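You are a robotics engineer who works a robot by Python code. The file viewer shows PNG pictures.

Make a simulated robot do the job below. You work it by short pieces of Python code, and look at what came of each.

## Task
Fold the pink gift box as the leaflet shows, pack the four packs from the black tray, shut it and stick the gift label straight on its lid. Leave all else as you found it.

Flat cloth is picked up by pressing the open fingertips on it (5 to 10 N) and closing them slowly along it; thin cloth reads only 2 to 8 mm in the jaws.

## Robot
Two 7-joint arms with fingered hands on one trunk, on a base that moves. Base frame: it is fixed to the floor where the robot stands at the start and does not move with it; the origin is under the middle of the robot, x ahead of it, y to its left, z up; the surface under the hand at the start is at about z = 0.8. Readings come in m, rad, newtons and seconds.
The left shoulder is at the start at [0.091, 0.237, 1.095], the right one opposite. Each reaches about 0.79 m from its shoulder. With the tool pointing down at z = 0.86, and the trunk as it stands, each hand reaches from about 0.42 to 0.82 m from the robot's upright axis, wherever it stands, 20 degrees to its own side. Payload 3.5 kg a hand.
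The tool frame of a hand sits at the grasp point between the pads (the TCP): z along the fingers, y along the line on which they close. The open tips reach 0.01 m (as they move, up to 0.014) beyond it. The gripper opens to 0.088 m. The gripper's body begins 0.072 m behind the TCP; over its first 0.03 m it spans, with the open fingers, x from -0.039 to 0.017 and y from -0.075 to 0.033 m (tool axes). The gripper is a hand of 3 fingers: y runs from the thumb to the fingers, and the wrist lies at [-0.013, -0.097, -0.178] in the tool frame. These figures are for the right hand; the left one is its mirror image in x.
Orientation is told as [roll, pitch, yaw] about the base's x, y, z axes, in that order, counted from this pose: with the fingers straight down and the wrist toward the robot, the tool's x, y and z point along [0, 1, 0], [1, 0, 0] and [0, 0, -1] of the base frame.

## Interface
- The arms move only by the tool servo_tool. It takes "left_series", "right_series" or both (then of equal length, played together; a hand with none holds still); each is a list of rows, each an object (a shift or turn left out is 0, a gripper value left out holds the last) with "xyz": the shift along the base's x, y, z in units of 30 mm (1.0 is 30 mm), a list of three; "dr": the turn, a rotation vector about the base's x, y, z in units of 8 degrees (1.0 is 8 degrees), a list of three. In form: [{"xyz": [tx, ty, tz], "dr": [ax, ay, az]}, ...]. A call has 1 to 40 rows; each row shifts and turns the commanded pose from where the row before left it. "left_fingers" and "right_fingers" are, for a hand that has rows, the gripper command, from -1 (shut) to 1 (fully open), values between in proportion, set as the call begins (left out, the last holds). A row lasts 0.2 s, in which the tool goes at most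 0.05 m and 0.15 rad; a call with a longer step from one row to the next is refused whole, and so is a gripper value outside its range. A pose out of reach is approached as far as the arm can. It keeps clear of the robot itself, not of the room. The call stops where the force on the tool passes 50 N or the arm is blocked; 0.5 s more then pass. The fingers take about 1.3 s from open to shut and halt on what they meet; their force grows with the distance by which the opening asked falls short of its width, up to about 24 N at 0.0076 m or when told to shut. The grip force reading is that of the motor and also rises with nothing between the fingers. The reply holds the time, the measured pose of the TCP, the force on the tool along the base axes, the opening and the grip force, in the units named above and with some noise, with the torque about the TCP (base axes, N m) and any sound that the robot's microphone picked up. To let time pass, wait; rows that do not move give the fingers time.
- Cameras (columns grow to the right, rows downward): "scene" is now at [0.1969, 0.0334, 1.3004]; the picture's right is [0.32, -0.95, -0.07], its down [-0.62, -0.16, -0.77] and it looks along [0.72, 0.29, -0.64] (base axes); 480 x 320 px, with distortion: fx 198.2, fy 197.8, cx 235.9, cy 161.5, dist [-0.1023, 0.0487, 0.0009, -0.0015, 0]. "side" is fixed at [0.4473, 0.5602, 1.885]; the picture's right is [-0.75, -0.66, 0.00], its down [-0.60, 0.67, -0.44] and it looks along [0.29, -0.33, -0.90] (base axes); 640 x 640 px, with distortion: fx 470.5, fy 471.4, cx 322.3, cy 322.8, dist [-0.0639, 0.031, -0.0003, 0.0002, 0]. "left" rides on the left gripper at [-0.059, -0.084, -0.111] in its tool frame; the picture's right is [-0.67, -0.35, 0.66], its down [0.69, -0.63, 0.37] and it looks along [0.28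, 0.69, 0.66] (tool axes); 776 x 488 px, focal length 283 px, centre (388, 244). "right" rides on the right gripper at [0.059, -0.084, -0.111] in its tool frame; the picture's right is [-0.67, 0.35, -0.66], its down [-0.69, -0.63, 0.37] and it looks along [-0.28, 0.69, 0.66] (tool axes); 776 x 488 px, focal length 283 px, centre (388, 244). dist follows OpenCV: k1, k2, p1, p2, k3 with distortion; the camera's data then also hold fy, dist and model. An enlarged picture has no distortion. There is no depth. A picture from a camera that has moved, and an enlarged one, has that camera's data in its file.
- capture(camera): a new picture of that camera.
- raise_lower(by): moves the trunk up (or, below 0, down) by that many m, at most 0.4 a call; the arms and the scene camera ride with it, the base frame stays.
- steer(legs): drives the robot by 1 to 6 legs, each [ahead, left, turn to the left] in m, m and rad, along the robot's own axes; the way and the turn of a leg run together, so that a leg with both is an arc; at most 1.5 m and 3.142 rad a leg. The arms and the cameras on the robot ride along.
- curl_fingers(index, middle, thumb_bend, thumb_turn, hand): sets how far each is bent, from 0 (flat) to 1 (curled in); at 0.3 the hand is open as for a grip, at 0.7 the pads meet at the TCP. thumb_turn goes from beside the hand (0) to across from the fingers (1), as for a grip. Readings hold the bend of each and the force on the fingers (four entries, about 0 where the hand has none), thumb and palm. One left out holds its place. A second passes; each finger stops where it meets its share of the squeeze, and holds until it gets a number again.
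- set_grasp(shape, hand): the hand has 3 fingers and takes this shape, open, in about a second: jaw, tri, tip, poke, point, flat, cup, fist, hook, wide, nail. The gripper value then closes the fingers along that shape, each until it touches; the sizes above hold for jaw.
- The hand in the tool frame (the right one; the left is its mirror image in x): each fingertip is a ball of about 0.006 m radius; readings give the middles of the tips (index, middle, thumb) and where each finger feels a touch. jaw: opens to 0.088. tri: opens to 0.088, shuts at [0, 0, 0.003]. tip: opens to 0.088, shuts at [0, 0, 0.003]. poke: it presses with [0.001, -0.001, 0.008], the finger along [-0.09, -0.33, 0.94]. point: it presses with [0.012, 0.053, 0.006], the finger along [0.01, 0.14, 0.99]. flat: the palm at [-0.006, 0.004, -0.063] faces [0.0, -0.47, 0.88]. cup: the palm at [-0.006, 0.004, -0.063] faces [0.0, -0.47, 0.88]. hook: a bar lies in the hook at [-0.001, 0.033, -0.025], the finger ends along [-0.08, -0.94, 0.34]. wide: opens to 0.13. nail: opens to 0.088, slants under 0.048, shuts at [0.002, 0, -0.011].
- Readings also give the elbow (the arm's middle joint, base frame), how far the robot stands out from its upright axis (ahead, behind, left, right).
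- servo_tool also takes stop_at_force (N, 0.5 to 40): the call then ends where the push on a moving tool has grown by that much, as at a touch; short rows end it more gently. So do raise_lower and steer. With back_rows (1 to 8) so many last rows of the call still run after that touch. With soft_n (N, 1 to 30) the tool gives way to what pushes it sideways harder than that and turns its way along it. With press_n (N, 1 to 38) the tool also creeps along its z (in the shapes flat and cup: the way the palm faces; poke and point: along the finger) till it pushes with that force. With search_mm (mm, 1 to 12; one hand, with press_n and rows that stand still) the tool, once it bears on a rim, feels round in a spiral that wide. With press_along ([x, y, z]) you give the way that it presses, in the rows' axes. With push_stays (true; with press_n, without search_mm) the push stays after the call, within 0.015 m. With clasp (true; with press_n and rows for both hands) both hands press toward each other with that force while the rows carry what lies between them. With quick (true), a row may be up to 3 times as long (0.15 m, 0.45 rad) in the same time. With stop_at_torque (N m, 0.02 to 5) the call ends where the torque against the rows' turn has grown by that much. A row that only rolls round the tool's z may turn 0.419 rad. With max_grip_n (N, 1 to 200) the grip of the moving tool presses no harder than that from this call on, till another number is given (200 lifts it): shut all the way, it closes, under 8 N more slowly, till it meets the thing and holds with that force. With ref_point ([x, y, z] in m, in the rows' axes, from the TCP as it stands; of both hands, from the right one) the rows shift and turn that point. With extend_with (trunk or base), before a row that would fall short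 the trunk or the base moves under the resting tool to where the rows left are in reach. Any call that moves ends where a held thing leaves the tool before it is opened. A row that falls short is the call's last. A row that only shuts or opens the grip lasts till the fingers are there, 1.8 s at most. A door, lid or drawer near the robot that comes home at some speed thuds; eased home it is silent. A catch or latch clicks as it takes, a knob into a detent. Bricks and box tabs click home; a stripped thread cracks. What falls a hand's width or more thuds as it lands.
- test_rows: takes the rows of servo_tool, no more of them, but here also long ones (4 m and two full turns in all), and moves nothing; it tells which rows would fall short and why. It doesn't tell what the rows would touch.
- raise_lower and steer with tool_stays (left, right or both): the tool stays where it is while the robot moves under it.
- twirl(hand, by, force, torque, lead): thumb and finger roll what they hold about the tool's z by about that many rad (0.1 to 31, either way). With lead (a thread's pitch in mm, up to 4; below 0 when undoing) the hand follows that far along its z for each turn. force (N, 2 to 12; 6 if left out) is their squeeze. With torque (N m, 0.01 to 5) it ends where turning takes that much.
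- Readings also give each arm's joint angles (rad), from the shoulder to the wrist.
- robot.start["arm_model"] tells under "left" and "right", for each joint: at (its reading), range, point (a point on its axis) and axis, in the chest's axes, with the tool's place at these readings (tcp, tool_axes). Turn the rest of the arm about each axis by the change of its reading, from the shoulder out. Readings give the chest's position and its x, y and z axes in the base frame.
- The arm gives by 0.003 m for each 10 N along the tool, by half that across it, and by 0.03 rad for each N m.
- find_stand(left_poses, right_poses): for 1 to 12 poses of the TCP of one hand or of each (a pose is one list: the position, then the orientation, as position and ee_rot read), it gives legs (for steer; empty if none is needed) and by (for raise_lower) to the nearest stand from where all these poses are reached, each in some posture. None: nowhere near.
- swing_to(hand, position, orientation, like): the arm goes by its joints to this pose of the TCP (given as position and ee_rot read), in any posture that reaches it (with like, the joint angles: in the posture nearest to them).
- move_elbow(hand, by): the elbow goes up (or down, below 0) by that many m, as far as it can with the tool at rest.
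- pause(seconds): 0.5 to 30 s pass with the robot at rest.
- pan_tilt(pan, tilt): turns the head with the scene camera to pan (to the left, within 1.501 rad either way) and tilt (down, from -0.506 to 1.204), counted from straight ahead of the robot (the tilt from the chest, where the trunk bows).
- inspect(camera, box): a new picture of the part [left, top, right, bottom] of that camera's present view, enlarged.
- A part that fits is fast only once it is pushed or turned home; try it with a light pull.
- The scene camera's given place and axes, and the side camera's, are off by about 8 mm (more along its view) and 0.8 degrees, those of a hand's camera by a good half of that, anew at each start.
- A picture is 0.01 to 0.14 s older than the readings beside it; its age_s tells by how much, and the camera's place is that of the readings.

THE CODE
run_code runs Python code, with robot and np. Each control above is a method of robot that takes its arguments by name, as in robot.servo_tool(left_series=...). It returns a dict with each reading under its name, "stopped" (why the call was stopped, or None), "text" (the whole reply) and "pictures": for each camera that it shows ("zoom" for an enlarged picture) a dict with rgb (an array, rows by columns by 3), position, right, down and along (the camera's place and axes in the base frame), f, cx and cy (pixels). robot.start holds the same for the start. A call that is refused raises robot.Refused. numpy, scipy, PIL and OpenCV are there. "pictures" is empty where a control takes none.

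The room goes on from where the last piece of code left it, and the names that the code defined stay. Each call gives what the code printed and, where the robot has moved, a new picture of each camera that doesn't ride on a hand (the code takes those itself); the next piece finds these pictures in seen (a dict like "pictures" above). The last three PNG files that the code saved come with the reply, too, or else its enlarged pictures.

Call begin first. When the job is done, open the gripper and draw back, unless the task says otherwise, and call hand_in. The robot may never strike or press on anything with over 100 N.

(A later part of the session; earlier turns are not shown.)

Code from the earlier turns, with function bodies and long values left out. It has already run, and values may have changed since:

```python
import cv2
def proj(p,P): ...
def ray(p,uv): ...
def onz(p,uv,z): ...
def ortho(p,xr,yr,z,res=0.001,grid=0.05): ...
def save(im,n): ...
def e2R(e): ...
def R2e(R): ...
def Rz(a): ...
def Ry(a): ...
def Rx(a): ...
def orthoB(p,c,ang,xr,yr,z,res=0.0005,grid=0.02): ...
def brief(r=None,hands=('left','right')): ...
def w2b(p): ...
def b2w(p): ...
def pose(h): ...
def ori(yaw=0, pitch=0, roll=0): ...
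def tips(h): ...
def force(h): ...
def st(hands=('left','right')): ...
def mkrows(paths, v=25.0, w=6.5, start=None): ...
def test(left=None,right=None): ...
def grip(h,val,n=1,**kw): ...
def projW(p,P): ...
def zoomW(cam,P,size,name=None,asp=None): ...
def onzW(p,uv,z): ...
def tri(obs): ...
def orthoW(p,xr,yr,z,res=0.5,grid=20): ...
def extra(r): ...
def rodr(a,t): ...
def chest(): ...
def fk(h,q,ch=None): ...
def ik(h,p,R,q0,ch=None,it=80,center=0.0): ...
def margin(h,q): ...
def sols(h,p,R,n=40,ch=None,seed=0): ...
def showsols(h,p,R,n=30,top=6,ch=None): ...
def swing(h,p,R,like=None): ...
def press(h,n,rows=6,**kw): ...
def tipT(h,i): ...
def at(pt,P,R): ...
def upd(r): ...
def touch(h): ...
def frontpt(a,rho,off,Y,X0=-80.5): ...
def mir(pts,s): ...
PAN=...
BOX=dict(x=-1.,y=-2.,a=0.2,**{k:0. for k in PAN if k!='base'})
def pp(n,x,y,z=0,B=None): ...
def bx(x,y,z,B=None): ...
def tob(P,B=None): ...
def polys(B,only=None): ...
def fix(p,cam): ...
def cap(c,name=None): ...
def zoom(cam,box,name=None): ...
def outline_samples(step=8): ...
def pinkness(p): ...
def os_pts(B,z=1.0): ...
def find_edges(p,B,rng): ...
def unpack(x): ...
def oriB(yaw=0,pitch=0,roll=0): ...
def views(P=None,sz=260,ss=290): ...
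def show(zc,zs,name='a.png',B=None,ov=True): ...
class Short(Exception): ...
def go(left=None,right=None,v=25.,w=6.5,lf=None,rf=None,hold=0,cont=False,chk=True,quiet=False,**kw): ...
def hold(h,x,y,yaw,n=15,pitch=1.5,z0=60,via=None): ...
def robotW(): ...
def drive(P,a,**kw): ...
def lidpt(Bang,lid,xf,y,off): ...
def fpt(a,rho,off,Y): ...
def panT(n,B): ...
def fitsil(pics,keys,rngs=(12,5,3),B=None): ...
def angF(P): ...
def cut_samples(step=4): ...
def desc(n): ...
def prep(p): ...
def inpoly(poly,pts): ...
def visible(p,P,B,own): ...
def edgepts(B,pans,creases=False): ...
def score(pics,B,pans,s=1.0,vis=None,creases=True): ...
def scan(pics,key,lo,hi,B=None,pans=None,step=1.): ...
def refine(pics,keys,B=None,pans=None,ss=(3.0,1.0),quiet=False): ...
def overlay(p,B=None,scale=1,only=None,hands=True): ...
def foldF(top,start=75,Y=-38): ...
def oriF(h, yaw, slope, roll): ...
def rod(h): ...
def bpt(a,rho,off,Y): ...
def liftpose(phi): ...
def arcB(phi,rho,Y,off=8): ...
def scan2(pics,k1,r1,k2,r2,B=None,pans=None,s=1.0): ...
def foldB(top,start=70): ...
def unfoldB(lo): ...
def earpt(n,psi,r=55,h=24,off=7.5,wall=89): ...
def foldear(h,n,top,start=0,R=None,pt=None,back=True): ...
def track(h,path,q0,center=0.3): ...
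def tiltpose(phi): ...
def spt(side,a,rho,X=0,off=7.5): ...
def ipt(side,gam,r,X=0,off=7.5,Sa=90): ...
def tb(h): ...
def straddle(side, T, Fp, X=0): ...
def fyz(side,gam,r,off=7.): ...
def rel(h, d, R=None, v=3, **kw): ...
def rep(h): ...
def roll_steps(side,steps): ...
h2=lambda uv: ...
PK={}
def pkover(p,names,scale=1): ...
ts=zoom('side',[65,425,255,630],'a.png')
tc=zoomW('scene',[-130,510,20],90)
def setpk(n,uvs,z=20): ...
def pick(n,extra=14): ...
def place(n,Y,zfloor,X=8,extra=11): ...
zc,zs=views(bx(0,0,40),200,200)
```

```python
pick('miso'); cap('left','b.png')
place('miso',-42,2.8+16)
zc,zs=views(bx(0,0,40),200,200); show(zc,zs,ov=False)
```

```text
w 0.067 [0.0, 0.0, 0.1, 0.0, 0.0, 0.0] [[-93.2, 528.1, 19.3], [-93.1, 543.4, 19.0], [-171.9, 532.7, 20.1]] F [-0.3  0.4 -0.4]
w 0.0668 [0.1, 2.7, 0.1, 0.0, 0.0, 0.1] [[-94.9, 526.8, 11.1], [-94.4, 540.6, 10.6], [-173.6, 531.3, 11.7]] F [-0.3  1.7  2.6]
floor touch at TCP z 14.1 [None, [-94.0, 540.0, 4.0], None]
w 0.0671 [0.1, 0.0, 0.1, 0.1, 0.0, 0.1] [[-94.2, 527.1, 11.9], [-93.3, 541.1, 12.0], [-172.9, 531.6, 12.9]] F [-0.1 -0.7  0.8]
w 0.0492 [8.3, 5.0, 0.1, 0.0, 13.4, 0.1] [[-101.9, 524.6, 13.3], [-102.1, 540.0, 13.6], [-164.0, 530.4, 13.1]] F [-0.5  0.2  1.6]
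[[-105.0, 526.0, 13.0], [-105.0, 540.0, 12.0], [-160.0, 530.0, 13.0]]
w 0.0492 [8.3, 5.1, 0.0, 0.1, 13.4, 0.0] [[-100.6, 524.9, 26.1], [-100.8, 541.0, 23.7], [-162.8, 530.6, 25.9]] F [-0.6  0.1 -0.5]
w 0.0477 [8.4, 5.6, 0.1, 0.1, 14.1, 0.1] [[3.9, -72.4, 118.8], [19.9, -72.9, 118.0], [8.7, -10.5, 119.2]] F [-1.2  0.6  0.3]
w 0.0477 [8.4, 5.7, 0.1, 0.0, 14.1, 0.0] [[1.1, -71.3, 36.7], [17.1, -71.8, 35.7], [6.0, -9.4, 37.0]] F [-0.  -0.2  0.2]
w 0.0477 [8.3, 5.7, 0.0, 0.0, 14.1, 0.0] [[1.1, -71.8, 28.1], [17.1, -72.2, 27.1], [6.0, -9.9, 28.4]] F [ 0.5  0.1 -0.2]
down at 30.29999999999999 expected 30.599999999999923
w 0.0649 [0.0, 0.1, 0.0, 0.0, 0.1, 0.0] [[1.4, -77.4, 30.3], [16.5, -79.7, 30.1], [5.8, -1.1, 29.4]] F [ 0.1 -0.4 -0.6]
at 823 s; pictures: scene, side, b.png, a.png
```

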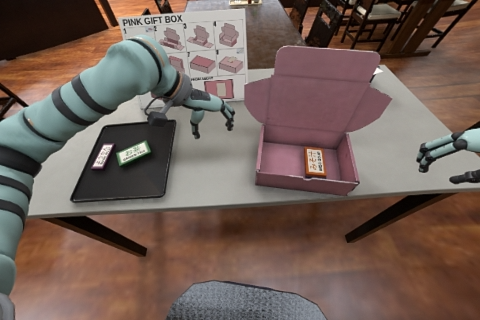

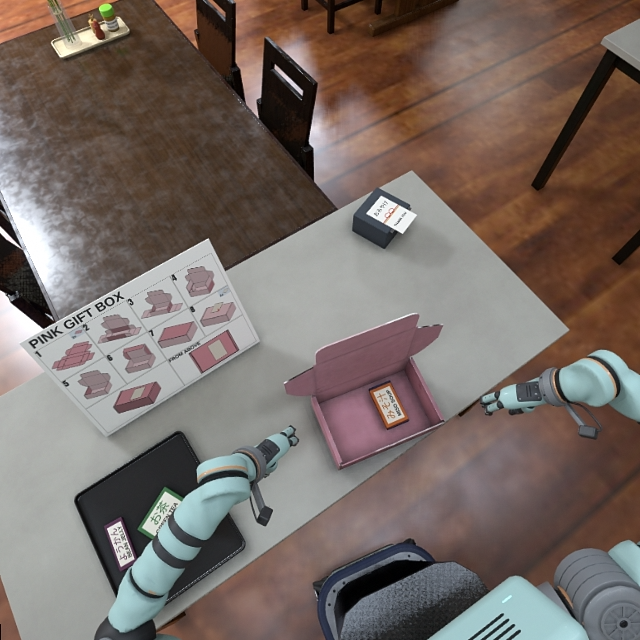

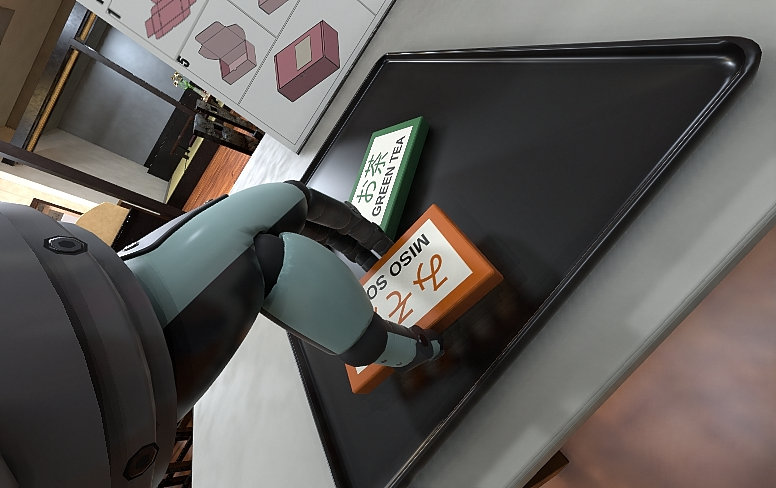

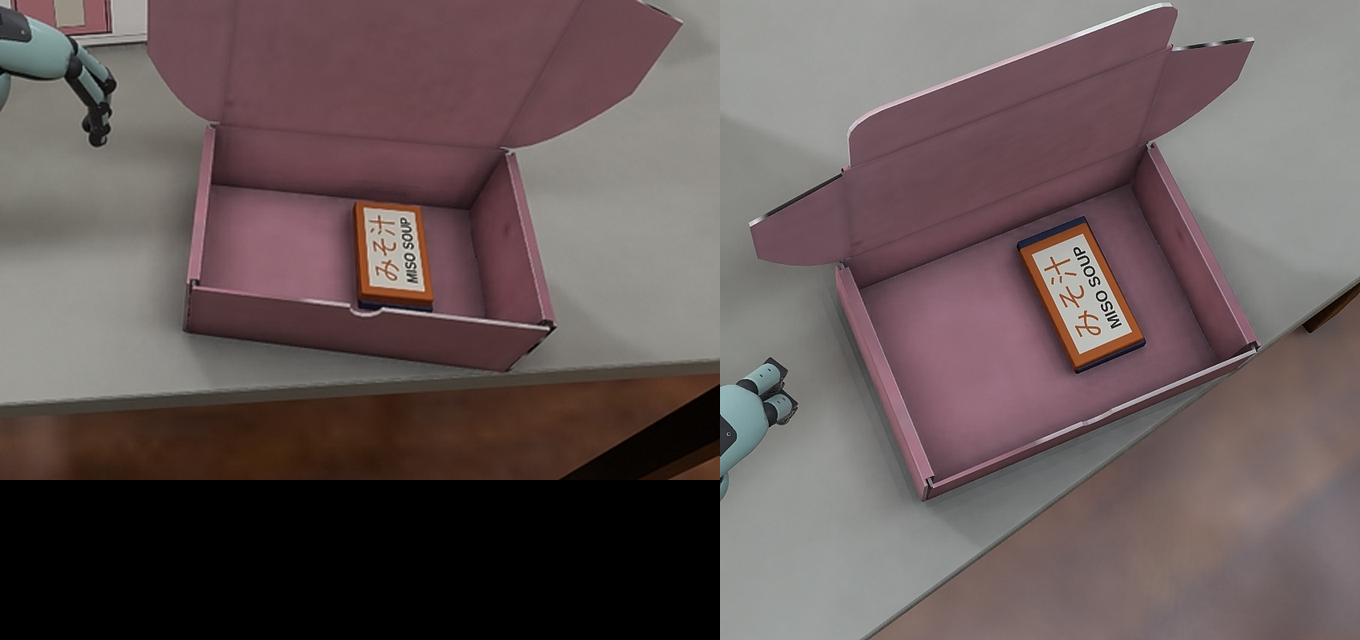

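```python
pick('tea')
place('tea',44,2.8)
zc,zs=views(bx(0,0,40),200,200); show(zc,zs,'b.png',ov=False)
pick('jelly'); cap('left','c.png')
place('jelly',44,2.8+16)
zc,zs=views(bx(0,0,40),200,200); show(zc,zs,ov=False)
```

```text
w 0.0677 [0.0, 0.1, 0.1, 0.0, 0.0, 0.0] [[9.8, 526.8, 20.2], [1.5, 538.6, 19.9], [-55.4, 480.6, 19.7]] F [-0.8  0.1  0.5]
w 0.0676 [0.1, 2.6, 0.0, 0.0, 0.0, 0.0] [[8.2, 527.2, 11.2], [-0.1, 539.0, 10.8], [-57.1, 481.1, 10.3]] F [0.4 0.6 1.4]
floor touch at TCP z 13.799999999999923 [None, [2.0, 538.0, 4.0], None]
w 0.0676 [0.1, 0.0, 0.0, 0.0, 0.0, 0.0] [[8.4, 527.5, 12.2], [-1.1, 539.3, 12.4], [-56.8, 481.4, 11.7]] F [0.4 0.2 0.6]
w 0.0519 [8.5, 4.8, 0.0, 0.1, 13.3, 0.0] [[2.2, 522.8, 12.7], [-5.9, 532.9, 11.9], [-50.6, 485.8, 12.4]] F [ 0.3 -0.4 -0.3]
[[-1.0, 520.0, 12.0], [-9.0, 531.0, 12.0], [-48.0, 488.0, 12.0]]
w 0.0519 [8.5, 4.9, 0.0, 0.0, 13.3, 0.0] [[2.4, 520.4, 26.9], [-5.7, 530.6, 26.1], [-50.4, 483.5, 26.6]] F [ 0.8  0.  -1.3]
w 0.0515 [8.0, 4.9, 0.0, 0.0, 13.1, 0.0] [[1.8, 14.4, 117.2], [15.3, 13.6, 117.1], [7.2, 78.4, 116.9]] F [-0.1 -0.2 -1. ]
w 0.0522 [8.7, 4.8, 0.0, 0.1, 13.3, 0.0] [[4.1, 12.7, 19.7], [17.3, 12.3, 19.1], [9.4, 77.0, 19.0]] F [-0.  -0.1 -0.3]
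w 0.0522 [8.5, 4.8, 0.1, 0.0, 13.5, 0.1] [[5.2, 13.5, 11.8], [18.4, 13.1, 11.2], [10.6, 77.8, 11.1]] F [ 0.8 -0.1 -0.5]
down at 14.499999999999956 expected 13.99999999999999
w 0.0661 [0.0, 0.1, 0.0, 0.0, 0.0, 0.1] [[7.5, 5.9, 12.4], [20.7, 6.1, 11.9], [12.7, 83.5, 13.1]] F [-0.4  0.6 -0.1]
w 0.0527 [0.1, 0.0, 0.1, 0.0, 0.0, 0.0] [[-48.7, 567.3, 18.8], [-35.5, 570.5, 19.0], [-53.1, 632.8, 19.3]] F [-0.4 -0.4  0. ]
w 0.0527 [3.1, 0.5, 0.0, 0.1, 0.2, 0.1] [[-49.1, 567.1, 9.3], [-35.9, 570.3, 9.5], [-53.5, 632.6, 9.7]] F [-0.8  0.4  4. ]
floor touch at TCP z 12.79999999999992 [[-52.0, 566.0, 3.0], [-38.0, 569.0, 2.0], None]
w 0.0529 [0.0, 1.0, 0.1, 0.0, 0.1, 0.0] [[-49.8, 568.1, 10.2], [-35.9, 570.2, 9.9], [-54.2, 633.6, 10.7]] F [-0.4  0.   1.1]
w 0.0336 [8.1, 5.5, 0.0, 0.0, 13.0, 0.0] [[-52.2, 579.4, 10.3], [-37.2, 580.7, 10.8], [-52.8, 626.7, 11.6]] F [-0.2 -0.4  0.2]
[[-53.0, 582.0, 10.0], [-38.0, 585.0, 10.0], [-53.0, 623.0, 12.0]]
w 0.0335 [8.1, 4.9, 0.1, 0.0, 13.0, 0.1] [[-51.8, 577.5, 25.9], [-36.8, 578.8, 26.4], [-52.4, 624.8, 27.2]] F [-0.1  0.2 -0.9]
w 0.0329 [8.5, 5.2, 0.0, 0.0, 13.7, 0.0] [[3.9, 23.2, 116.0], [17.0, 23.2, 116.8], [7.9, 70.4, 117.1]] F [ 0.4 -0.  -0.2]
w 0.0329 [8.5, 5.1, 0.0, 0.0, 13.7, 0.1] [[5.0, 22.1, 34.6], [18.1, 22.2, 35.5], [8.5, 69.4, 35.7]] F [ 0.2  0.7 -0.2]
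w 0.0326 [9.0, 4.6, 0.1, 0.1, 13.7, 0.0] [[4.6, 22.0, 25.1], [18.0, 22.0, 23.8], [7.9, 69.8, 24.6]] F [-0.5 -0.3 -0.5]
down at 28.0999999999999 expected 28.299999999999955
w 0.0497 [0.0, 0.0, 0.1, 0.0, 0.0, 0.1] [[2.1, 15.2, 26.7], [17.5, 15.8, 26.2], [7.3, 76.6, 28.3]] F [0.4 0.6 1.2]
at 886 s; pictures: scene, side, b.png, c.png, a.png
```

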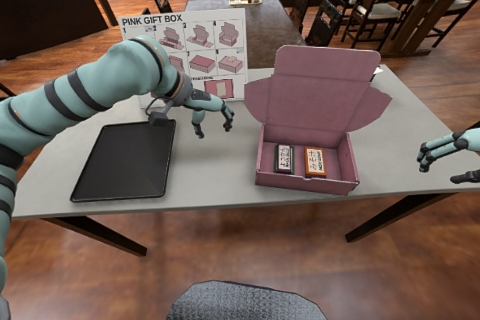

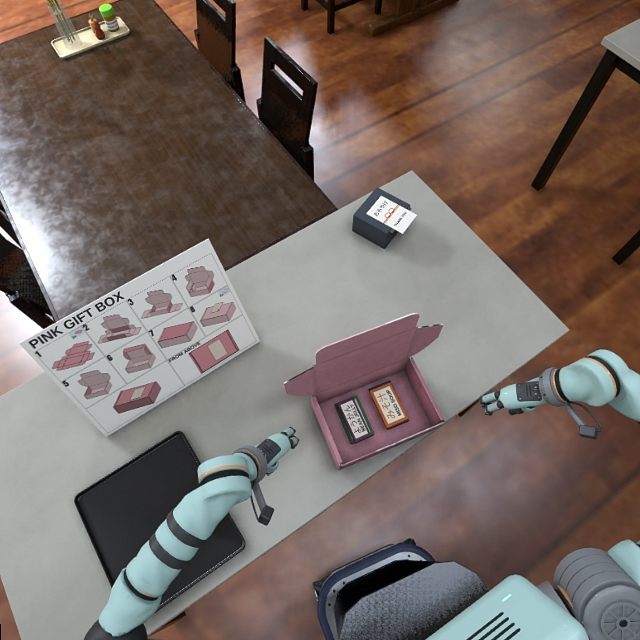

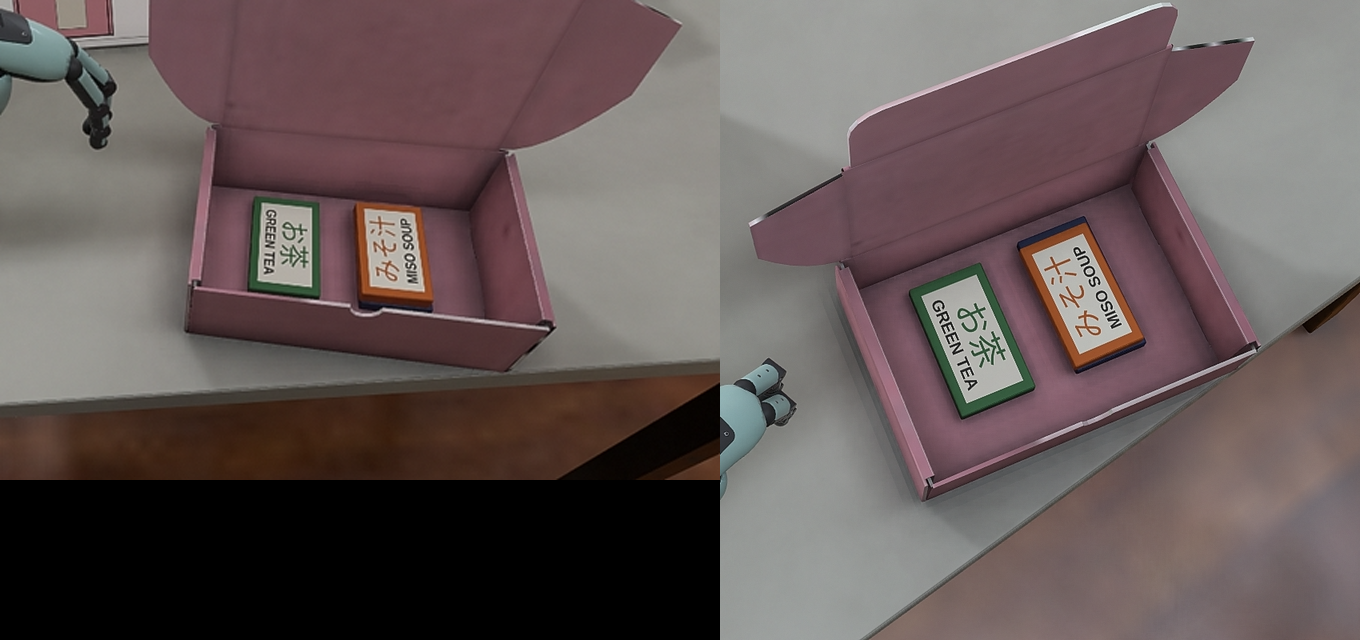

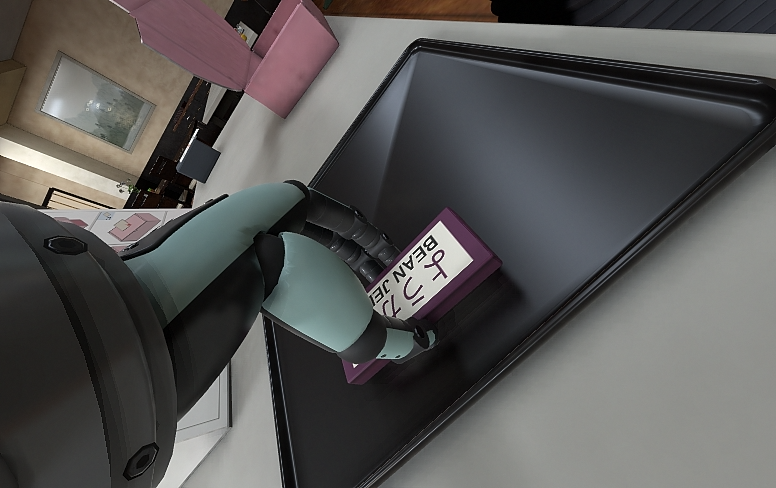

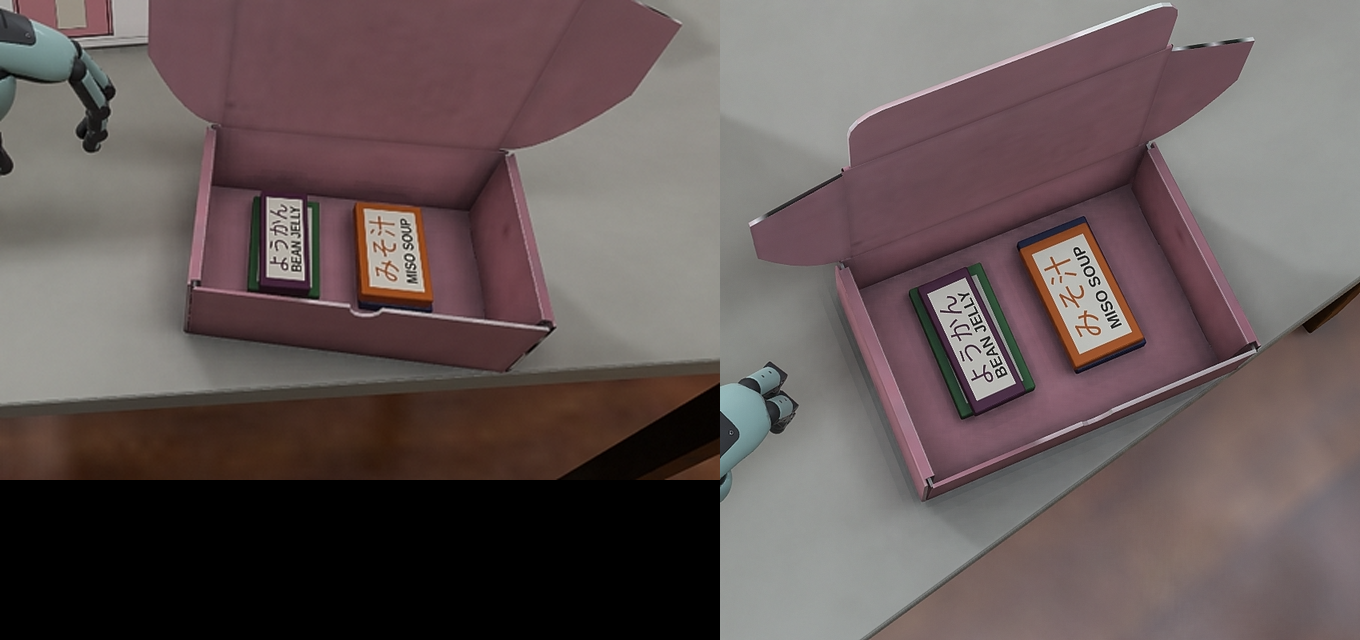

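```python
go(left=(bx(-100,300,190),oriB(-50)),lf=1)
upd(robot.pan_tilt(pan=0,tilt=0.65))
drive(bx(-480,-10,0),BOX['a'])
rod('right'); upd(robot.curl_fingers(index=0.0,middle=0.0,hand='right'))
Rh=oriB(-88,1)
go(left=[(bx(-30,100,160),oriB(-75)),(bx(-18,1,130),Rh),(bx(-18,1,50),Rh)]); press('left',14,12,push_stays=True); rep('left')
idx=tipT('right',0); mid=tipT('right',1)
zc,zs=views(bx(40,0,110),300,300); BOX.update(refine([zc,zs],['x','y','a','B','lid','WR','WL','T'])); show(zc,zs)
def wpt(side,psi,s=56,d=47,off=7.5,B=None):
    sg=1 if side=='L' else -1
    return pp('W'+side,152.5+s,sg*(112.5+d),-off,dict(B or BOX,**{'W'+side:psi}))
RW=oriF('right',88,11,60)
r=test(right=[at(idx,bx(0,-260,170),RW),at(idx,bx(105,-215,135),RW),at(idx,wpt('R',0,off=14),RW)]+[at(idx,wpt('R',a),RW) for a in (45,90,130)])
```

```text
robot (array([-536.765, -104.31 ]), np.float64(8.059603439599869)) None
[[0.01, 0.0783, -0.0164], [-0.0088, 0.0886, -0.0152], [0.0061, -0.0021, -0.0331]]
w 0.0803 [0.1, 7.8, 0.0, 0.0, 6.6, 0.0] [[-21.6, -49.3, 32.1], [-7.7, -51.5, 31.7], [-20.5, 48.6, 31.7]] F [ 0.4  3.  14.4]
refine {'x': -60.8, 'y': -25.9, 'a': 7.8, 'B': 87.1, 'lid': 0.2, 'WR': 4.7, 'WL': 2.7, 'T': 1.5} score 49.7
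every row is in reach
right fingertips at the last pose, as now bent (base frame): [[0.551, 0.174, 0.932], [0.562, 0.174, 0.915], [0.481, 0.128, 0.918]]
at 906 s; pictures: scene, side, a.png
```

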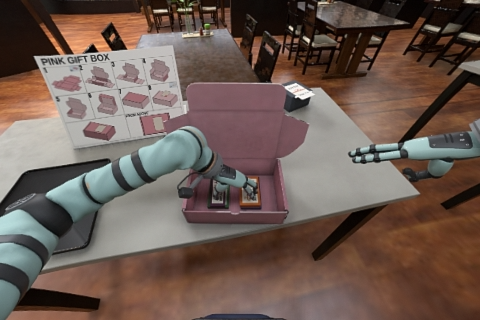

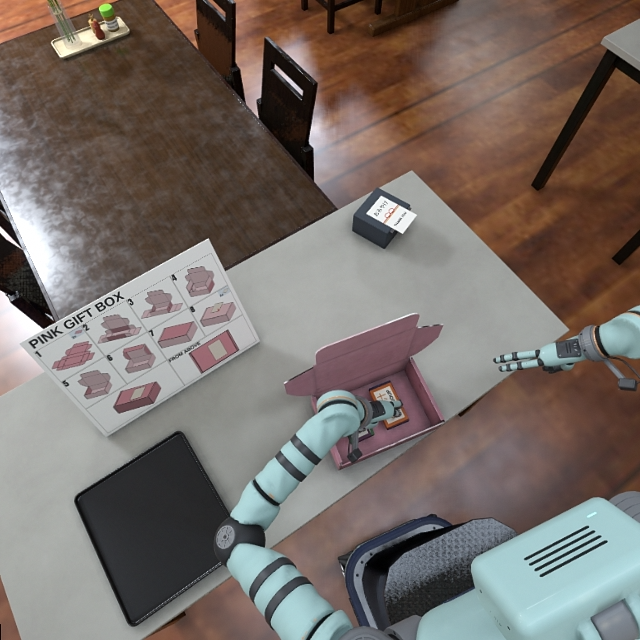

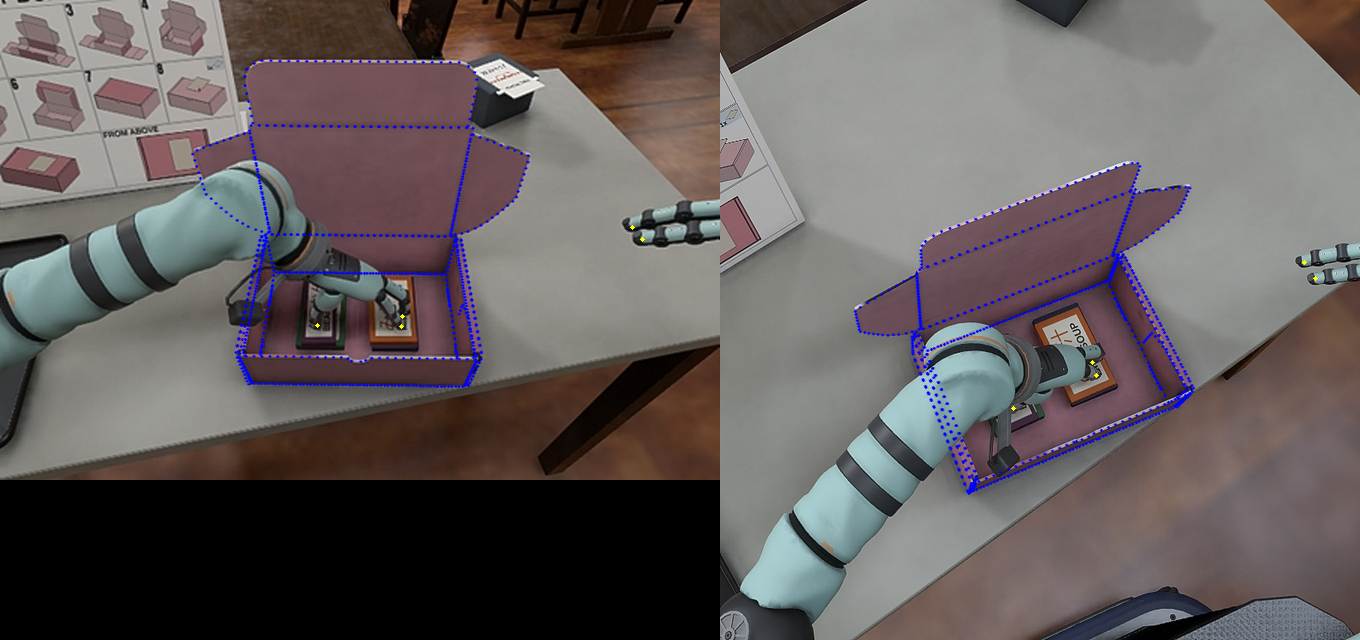

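```python
import inspect as _i
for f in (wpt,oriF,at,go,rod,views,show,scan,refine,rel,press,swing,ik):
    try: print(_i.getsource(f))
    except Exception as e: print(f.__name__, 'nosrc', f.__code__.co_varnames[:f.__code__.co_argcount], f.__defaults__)
print(BOX)
rep('left'); rep('right')
zc,zs=views(bx(30,0,80),420,420) if False else (None,None)
p=cap('side','side0.png'); q=cap('scene','scene0.png')
```

```text
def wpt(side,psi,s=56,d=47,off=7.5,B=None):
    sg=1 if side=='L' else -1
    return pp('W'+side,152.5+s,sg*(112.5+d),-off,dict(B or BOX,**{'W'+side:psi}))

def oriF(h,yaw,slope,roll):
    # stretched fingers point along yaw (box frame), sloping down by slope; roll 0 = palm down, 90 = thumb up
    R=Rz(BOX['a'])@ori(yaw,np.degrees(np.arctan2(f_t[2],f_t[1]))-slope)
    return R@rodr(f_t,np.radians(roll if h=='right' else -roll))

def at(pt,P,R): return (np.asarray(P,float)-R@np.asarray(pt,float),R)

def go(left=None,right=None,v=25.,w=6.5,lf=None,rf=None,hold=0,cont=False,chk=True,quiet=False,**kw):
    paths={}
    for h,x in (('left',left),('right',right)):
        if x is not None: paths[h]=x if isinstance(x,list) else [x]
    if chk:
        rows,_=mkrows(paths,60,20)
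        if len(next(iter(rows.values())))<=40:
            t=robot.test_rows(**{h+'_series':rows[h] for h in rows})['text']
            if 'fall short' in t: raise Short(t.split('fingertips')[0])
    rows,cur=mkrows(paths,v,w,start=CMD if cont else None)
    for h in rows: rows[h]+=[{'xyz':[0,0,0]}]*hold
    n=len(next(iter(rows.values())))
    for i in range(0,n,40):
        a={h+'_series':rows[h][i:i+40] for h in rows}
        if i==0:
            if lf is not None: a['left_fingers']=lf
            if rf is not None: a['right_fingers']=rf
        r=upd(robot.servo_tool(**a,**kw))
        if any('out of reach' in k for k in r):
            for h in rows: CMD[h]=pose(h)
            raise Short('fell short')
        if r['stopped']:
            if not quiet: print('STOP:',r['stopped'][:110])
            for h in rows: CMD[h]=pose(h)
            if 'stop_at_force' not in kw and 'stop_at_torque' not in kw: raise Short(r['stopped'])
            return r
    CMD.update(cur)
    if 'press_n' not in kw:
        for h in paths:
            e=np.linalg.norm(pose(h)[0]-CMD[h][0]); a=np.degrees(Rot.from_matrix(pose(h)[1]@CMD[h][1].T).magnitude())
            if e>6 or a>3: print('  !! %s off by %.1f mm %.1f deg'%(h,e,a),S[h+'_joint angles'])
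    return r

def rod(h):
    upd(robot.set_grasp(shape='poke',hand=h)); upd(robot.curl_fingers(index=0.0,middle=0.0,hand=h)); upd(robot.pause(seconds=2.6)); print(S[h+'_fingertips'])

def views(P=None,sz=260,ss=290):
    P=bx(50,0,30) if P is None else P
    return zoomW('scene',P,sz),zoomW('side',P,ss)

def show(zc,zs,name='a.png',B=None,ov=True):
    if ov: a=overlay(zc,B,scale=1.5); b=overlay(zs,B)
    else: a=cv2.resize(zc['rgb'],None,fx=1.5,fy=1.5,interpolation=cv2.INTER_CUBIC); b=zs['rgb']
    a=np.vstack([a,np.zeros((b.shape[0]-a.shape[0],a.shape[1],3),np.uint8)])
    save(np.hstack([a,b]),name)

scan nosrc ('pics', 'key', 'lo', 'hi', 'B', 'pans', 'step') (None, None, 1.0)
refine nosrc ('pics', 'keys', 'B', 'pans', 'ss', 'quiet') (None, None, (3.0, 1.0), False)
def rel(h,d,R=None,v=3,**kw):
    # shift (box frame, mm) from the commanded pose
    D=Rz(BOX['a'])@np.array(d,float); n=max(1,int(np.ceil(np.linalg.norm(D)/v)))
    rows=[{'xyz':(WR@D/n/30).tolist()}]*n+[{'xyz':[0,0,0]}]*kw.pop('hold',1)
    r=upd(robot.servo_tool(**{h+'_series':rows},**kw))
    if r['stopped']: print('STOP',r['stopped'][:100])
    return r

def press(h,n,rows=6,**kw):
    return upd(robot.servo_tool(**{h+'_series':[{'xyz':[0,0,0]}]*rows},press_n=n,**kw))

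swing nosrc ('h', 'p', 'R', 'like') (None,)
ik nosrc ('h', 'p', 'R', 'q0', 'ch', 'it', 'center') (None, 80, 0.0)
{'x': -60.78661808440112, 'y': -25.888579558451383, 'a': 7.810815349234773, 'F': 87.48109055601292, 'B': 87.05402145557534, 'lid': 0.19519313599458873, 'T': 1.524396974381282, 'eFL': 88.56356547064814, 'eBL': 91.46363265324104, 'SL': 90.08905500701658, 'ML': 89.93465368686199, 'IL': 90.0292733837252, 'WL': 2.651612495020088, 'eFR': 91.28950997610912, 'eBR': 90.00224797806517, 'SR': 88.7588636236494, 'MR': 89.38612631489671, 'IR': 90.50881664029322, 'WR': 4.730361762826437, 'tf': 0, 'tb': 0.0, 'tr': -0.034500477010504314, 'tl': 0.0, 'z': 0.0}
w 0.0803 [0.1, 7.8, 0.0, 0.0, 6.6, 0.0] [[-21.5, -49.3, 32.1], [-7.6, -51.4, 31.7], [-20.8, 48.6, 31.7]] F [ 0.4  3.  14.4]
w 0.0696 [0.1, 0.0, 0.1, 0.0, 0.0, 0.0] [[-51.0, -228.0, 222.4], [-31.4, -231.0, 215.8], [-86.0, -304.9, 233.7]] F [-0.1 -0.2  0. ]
at 909 s; pictures: side0.png, scene0.png
```

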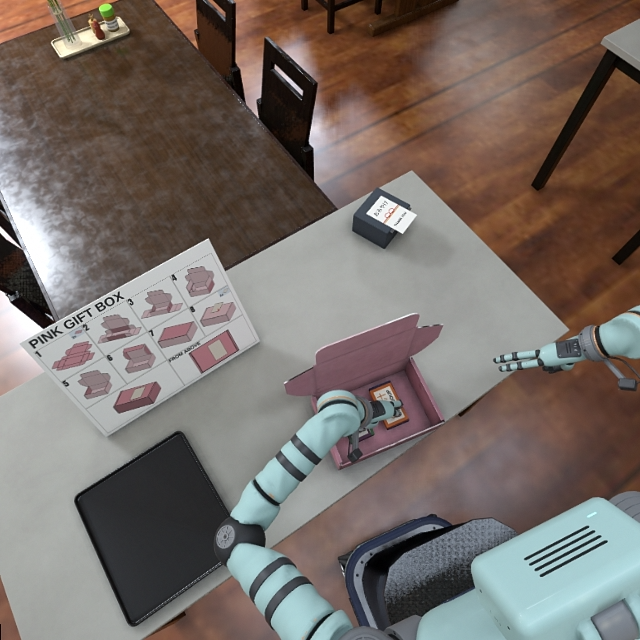

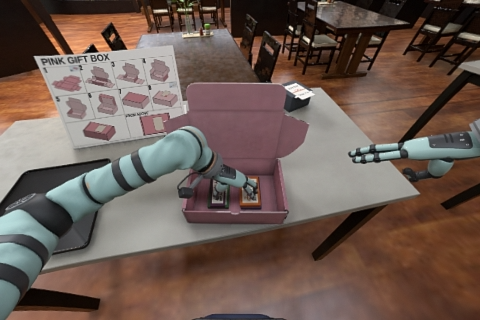

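```python
z=zoom('side',[130,240,260,370],'leaf1.png')
z=zoom('side',[60,300,200,440],'leaf2.png')
z=zoom('side',[335,165,435,265],'disp.png')
```

```text
at 912 s; pictures: leaf1.png, leaf2.png, disp.png
```

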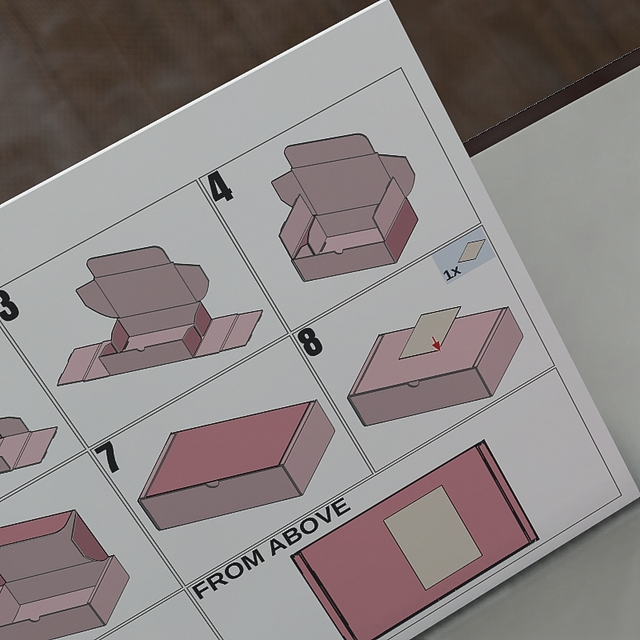

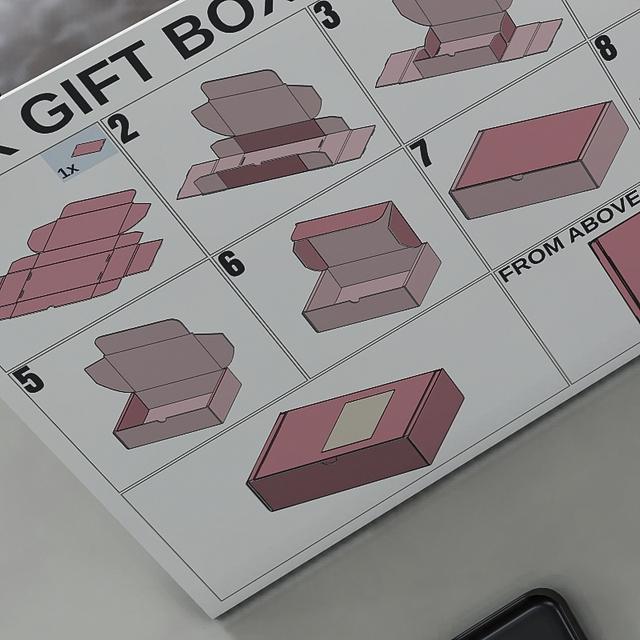

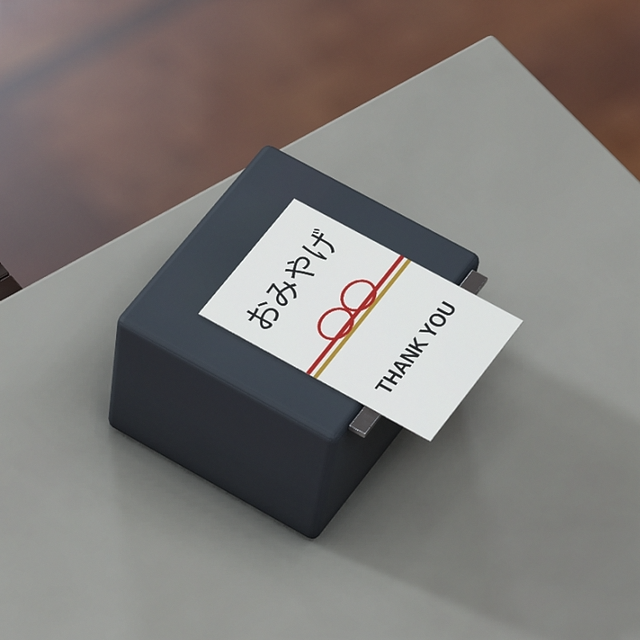

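```python
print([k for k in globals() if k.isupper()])
try:
    print(PAN['WR'])
except Exception as e: print(e)
print(idx,mid)
RW=oriF('right',88,11,60)
for a in (0,30,60,90,110,130):
    p,R=at(idx,wpt('R',a),RW); print(a,tob(wpt('R',a)).round(1),tob(p+R@mid).round(1))
go(right=[at(idx,bx(0,-260,170),RW),at(idx,bx(105,-215,135),RW),at(idx,wpt('R',0,off=16),RW)],v=18)
rep('right'); rep('left')
zc,zs=views(bx(60,-60,130),330,330); show(zc,zs,'a.png',BOX)
```

```text
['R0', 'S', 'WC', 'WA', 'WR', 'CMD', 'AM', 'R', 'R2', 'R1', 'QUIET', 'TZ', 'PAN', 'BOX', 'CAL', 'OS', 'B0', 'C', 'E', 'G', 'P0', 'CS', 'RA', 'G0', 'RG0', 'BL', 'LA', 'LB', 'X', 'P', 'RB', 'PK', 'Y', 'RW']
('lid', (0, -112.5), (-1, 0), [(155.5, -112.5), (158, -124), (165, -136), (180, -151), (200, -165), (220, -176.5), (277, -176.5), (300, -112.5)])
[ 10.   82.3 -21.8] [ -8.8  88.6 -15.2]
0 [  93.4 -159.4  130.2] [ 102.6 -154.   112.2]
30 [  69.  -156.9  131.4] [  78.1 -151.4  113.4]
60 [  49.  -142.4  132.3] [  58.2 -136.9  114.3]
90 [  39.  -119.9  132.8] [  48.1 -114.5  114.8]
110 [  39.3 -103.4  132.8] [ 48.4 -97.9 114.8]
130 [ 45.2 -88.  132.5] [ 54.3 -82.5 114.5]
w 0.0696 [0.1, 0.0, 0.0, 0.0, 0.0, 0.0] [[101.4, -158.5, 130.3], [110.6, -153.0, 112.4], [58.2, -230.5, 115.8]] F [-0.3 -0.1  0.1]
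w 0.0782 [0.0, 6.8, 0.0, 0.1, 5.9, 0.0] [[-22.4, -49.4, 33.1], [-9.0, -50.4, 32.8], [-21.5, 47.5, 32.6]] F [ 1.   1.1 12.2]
at 919 s; pictures: scene, side, a.png
```

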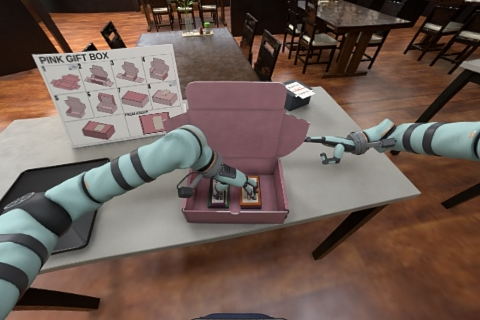

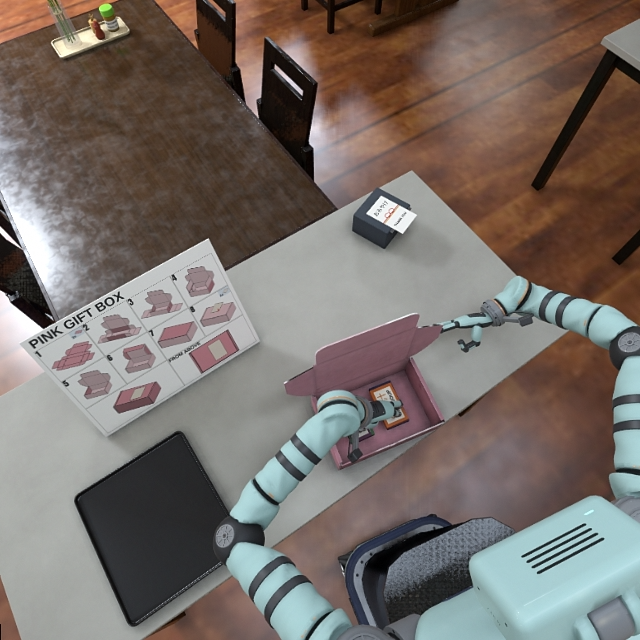

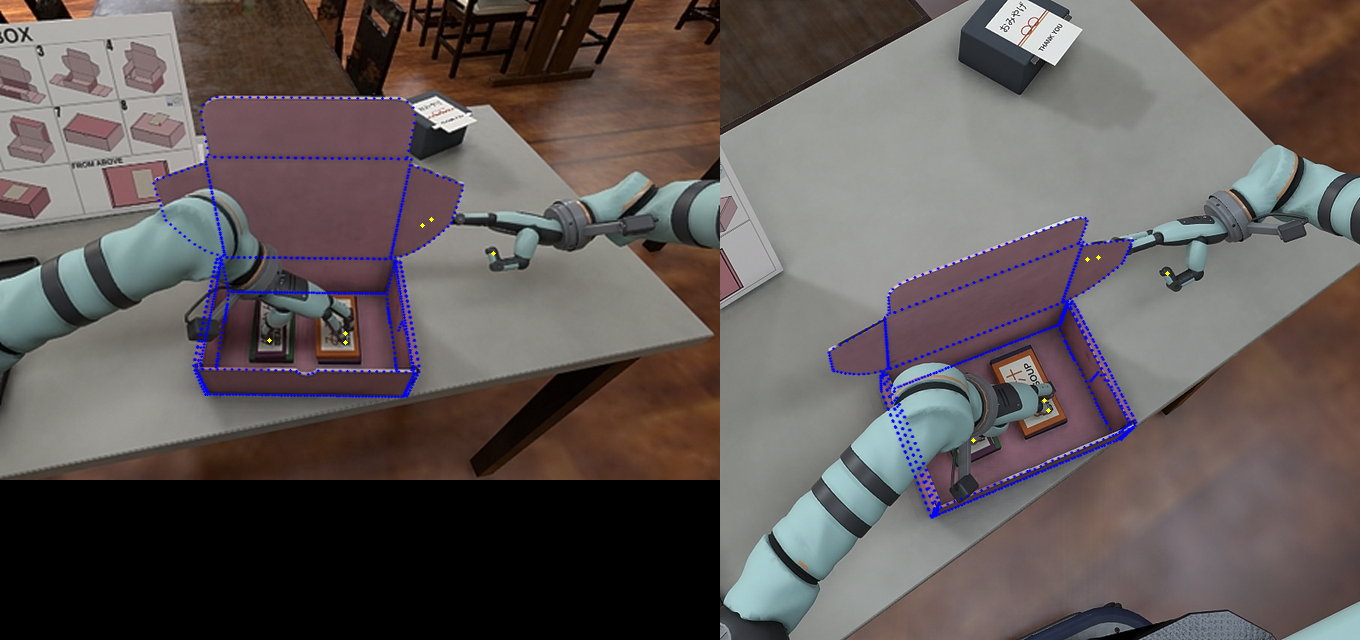

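```python
for a in (0,15,30,45,60):
    go(right=at(idx,wpt('R',a),RW),v=5); print(a,end=' '); rep('right')
zc,zs=views(bx(60,-60,130),330,330)
B=dict(BOX,WR=62)
print(scan([zc,zs],'lid',-10,40,B))
print(scan([zc,zs],'WR',20,110,B))
show(zc,zs,'a.png',B)
```

```text
0 w 0.0696 [0.0, 0.1, 0.0, 0.0, 0.1, 0.0] [[93.7, -160.4, 131.2], [102.8, -154.9, 113.3], [50.5, -232.4, 116.7]] F [0.  1.1 0.7]
15 w 0.0727 [0.1, 0.0, 0.0, 0.1, 0.0, 0.0] [[86.9, -160.2, 133.2], [90.7, -154.6, 110.9], [38.4, -232.1, 115.6]] F [ 0.2 -1.1  0.6]
30 w 0.0736 [1.6, 0.0, 0.1, 0.0, 0.0, 0.0] [[73.2, -158.2, 139.6], [78.2, -152.9, 113.4], [25.8, -230.5, 117.3]] F [ 2.5 -0.3 -0.3]
45 w 0.0746 [1.1, 0.5, 0.0, 0.0, 0.0, 0.0] [[62.0, -151.0, 143.9], [68.3, -145.8, 114.4], [14.1, -222.9, 116.6]] F [ 2.5 -0.9 -1.2]
60 w 0.0734 [1.8, 0.7, 0.0, 0.0, 0.0, 0.0] [[51.1, -143.6, 143.5], [60.7, -138.1, 115.2], [5.5, -215.0, 118.3]] F [ 1.7 -1.7 -0.7]
scan lid [(12.0, 0.33), (21.0, 0.15), (26.0, 0.14)]
{'x': -60.78661808440112, 'y': -25.888579558451383, 'a': 7.810815349234773, 'F': 87.48109055601292, 'B': 87.05402145557534, 'lid': 12.0, 'T': 1.524396974381282, 'eFL': 88.56356547064814, 'eBL': 91.46363265324104, 'SL': 90.08905500701658, 'ML': 89.93465368686199, 'IL': 90.0292733837252, 'WL': 2.651612495020088, 'eFR': 91.28950997610912, 'eBR': 90.00224797806517, 'SR': 88.7588636236494, 'MR': 89.38612631489671, 'IR': 90.50881664029322, 'WR': 62, 'tf': 0, 'tb': 0.0, 'tr': -0.034500477010504314, 'tl': 0.0, 'z': 0.0}
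scan WR [(61.0, 0.31), (101.0, 0.13), (95.0, 0.11)]
{'x': -60.78661808440112, 'y': -25.888579558451383, 'a': 7.810815349234773, 'F': 87.48109055601292, 'B': 87.05402145557534, 'lid': 0.19519313599458873, 'T': 1.524396974381282, 'eFL': 88.56356547064814, 'eBL': 91.46363265324104, 'SL': 90.08905500701658, 'ML': 89.93465368686199, 'IL': 90.0292733837252, 'WL': 2.651612495020088, 'eFR': 91.28950997610912, 'eBR': 90.00224797806517, 'SR': 88.7588636236494, 'MR': 89.38612631489671, 'IR': 90.50881664029322, 'WR': 61.0, 'tf': 0, 'tb': 0.0, 'tr': -0.034500477010504314, 'tl': 0.0, 'z': 0.0}
at 928 s; pictures: scene, side, a.png
```

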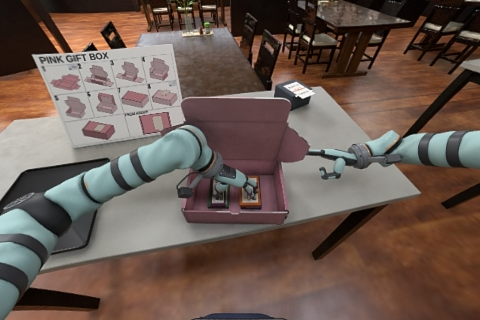

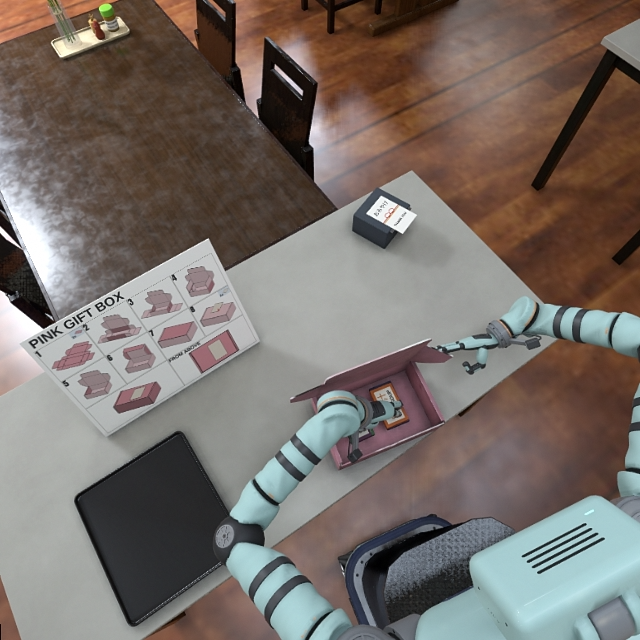

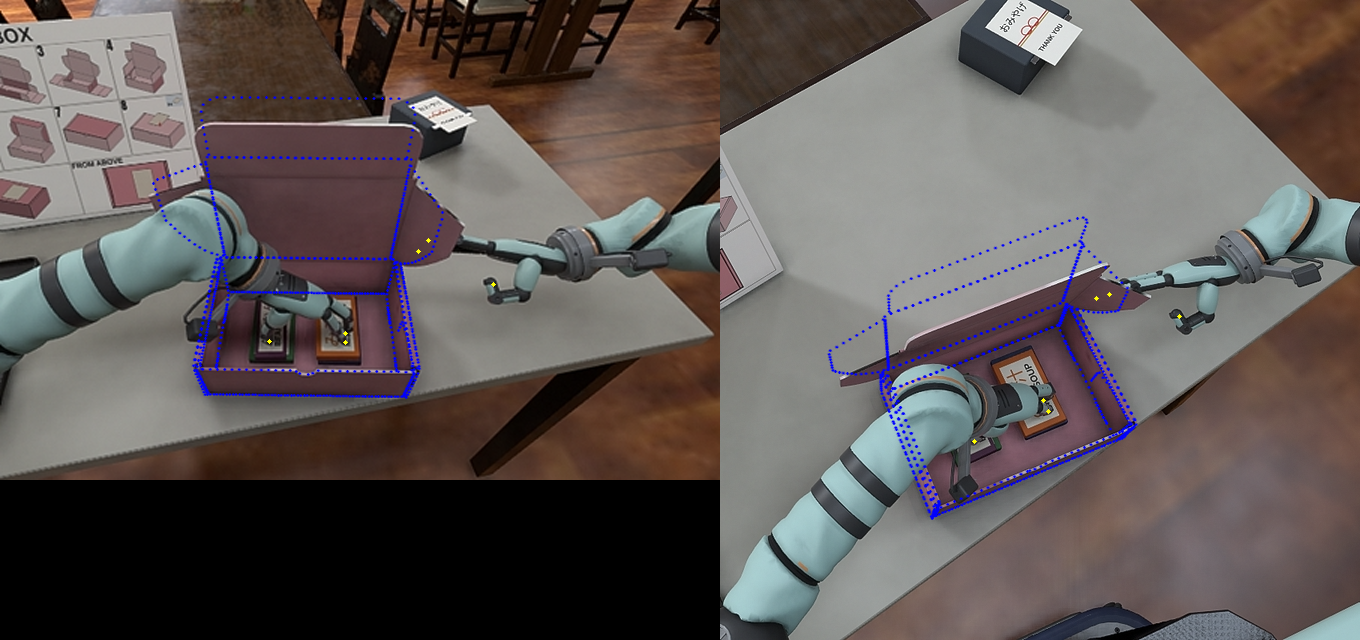

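```python
B=dict(BOX,lid=12,WR=45)
B=scan([zc,zs],'WR',10,110,B)
B=refine([zc,zs],['lid','WR','WL','B','T'],B)
show(zc,zs,'a.png',B)
print({k:round(B[k],1) for k in ['lid','WR','WL','B','T']})
print(touch('right'))
```

```text
scan WR [(45.0, 0.66), (14.0, 0.18), (97.0, 0.18)]
refine {'lid': 5.0, 'WR': 40.6, 'WL': 4.6, 'B': 92.0, 'T': 8.1} score 45.9
{'lid': 5.0, 'WR': 40.6, 'WL': 4.6, 'B': 92.0, 'T': 8.1}
[[5.0, -159.3, 142.6], [12.9, -152.4, 113.9], None]
at 928 s; pictures: a.png
```

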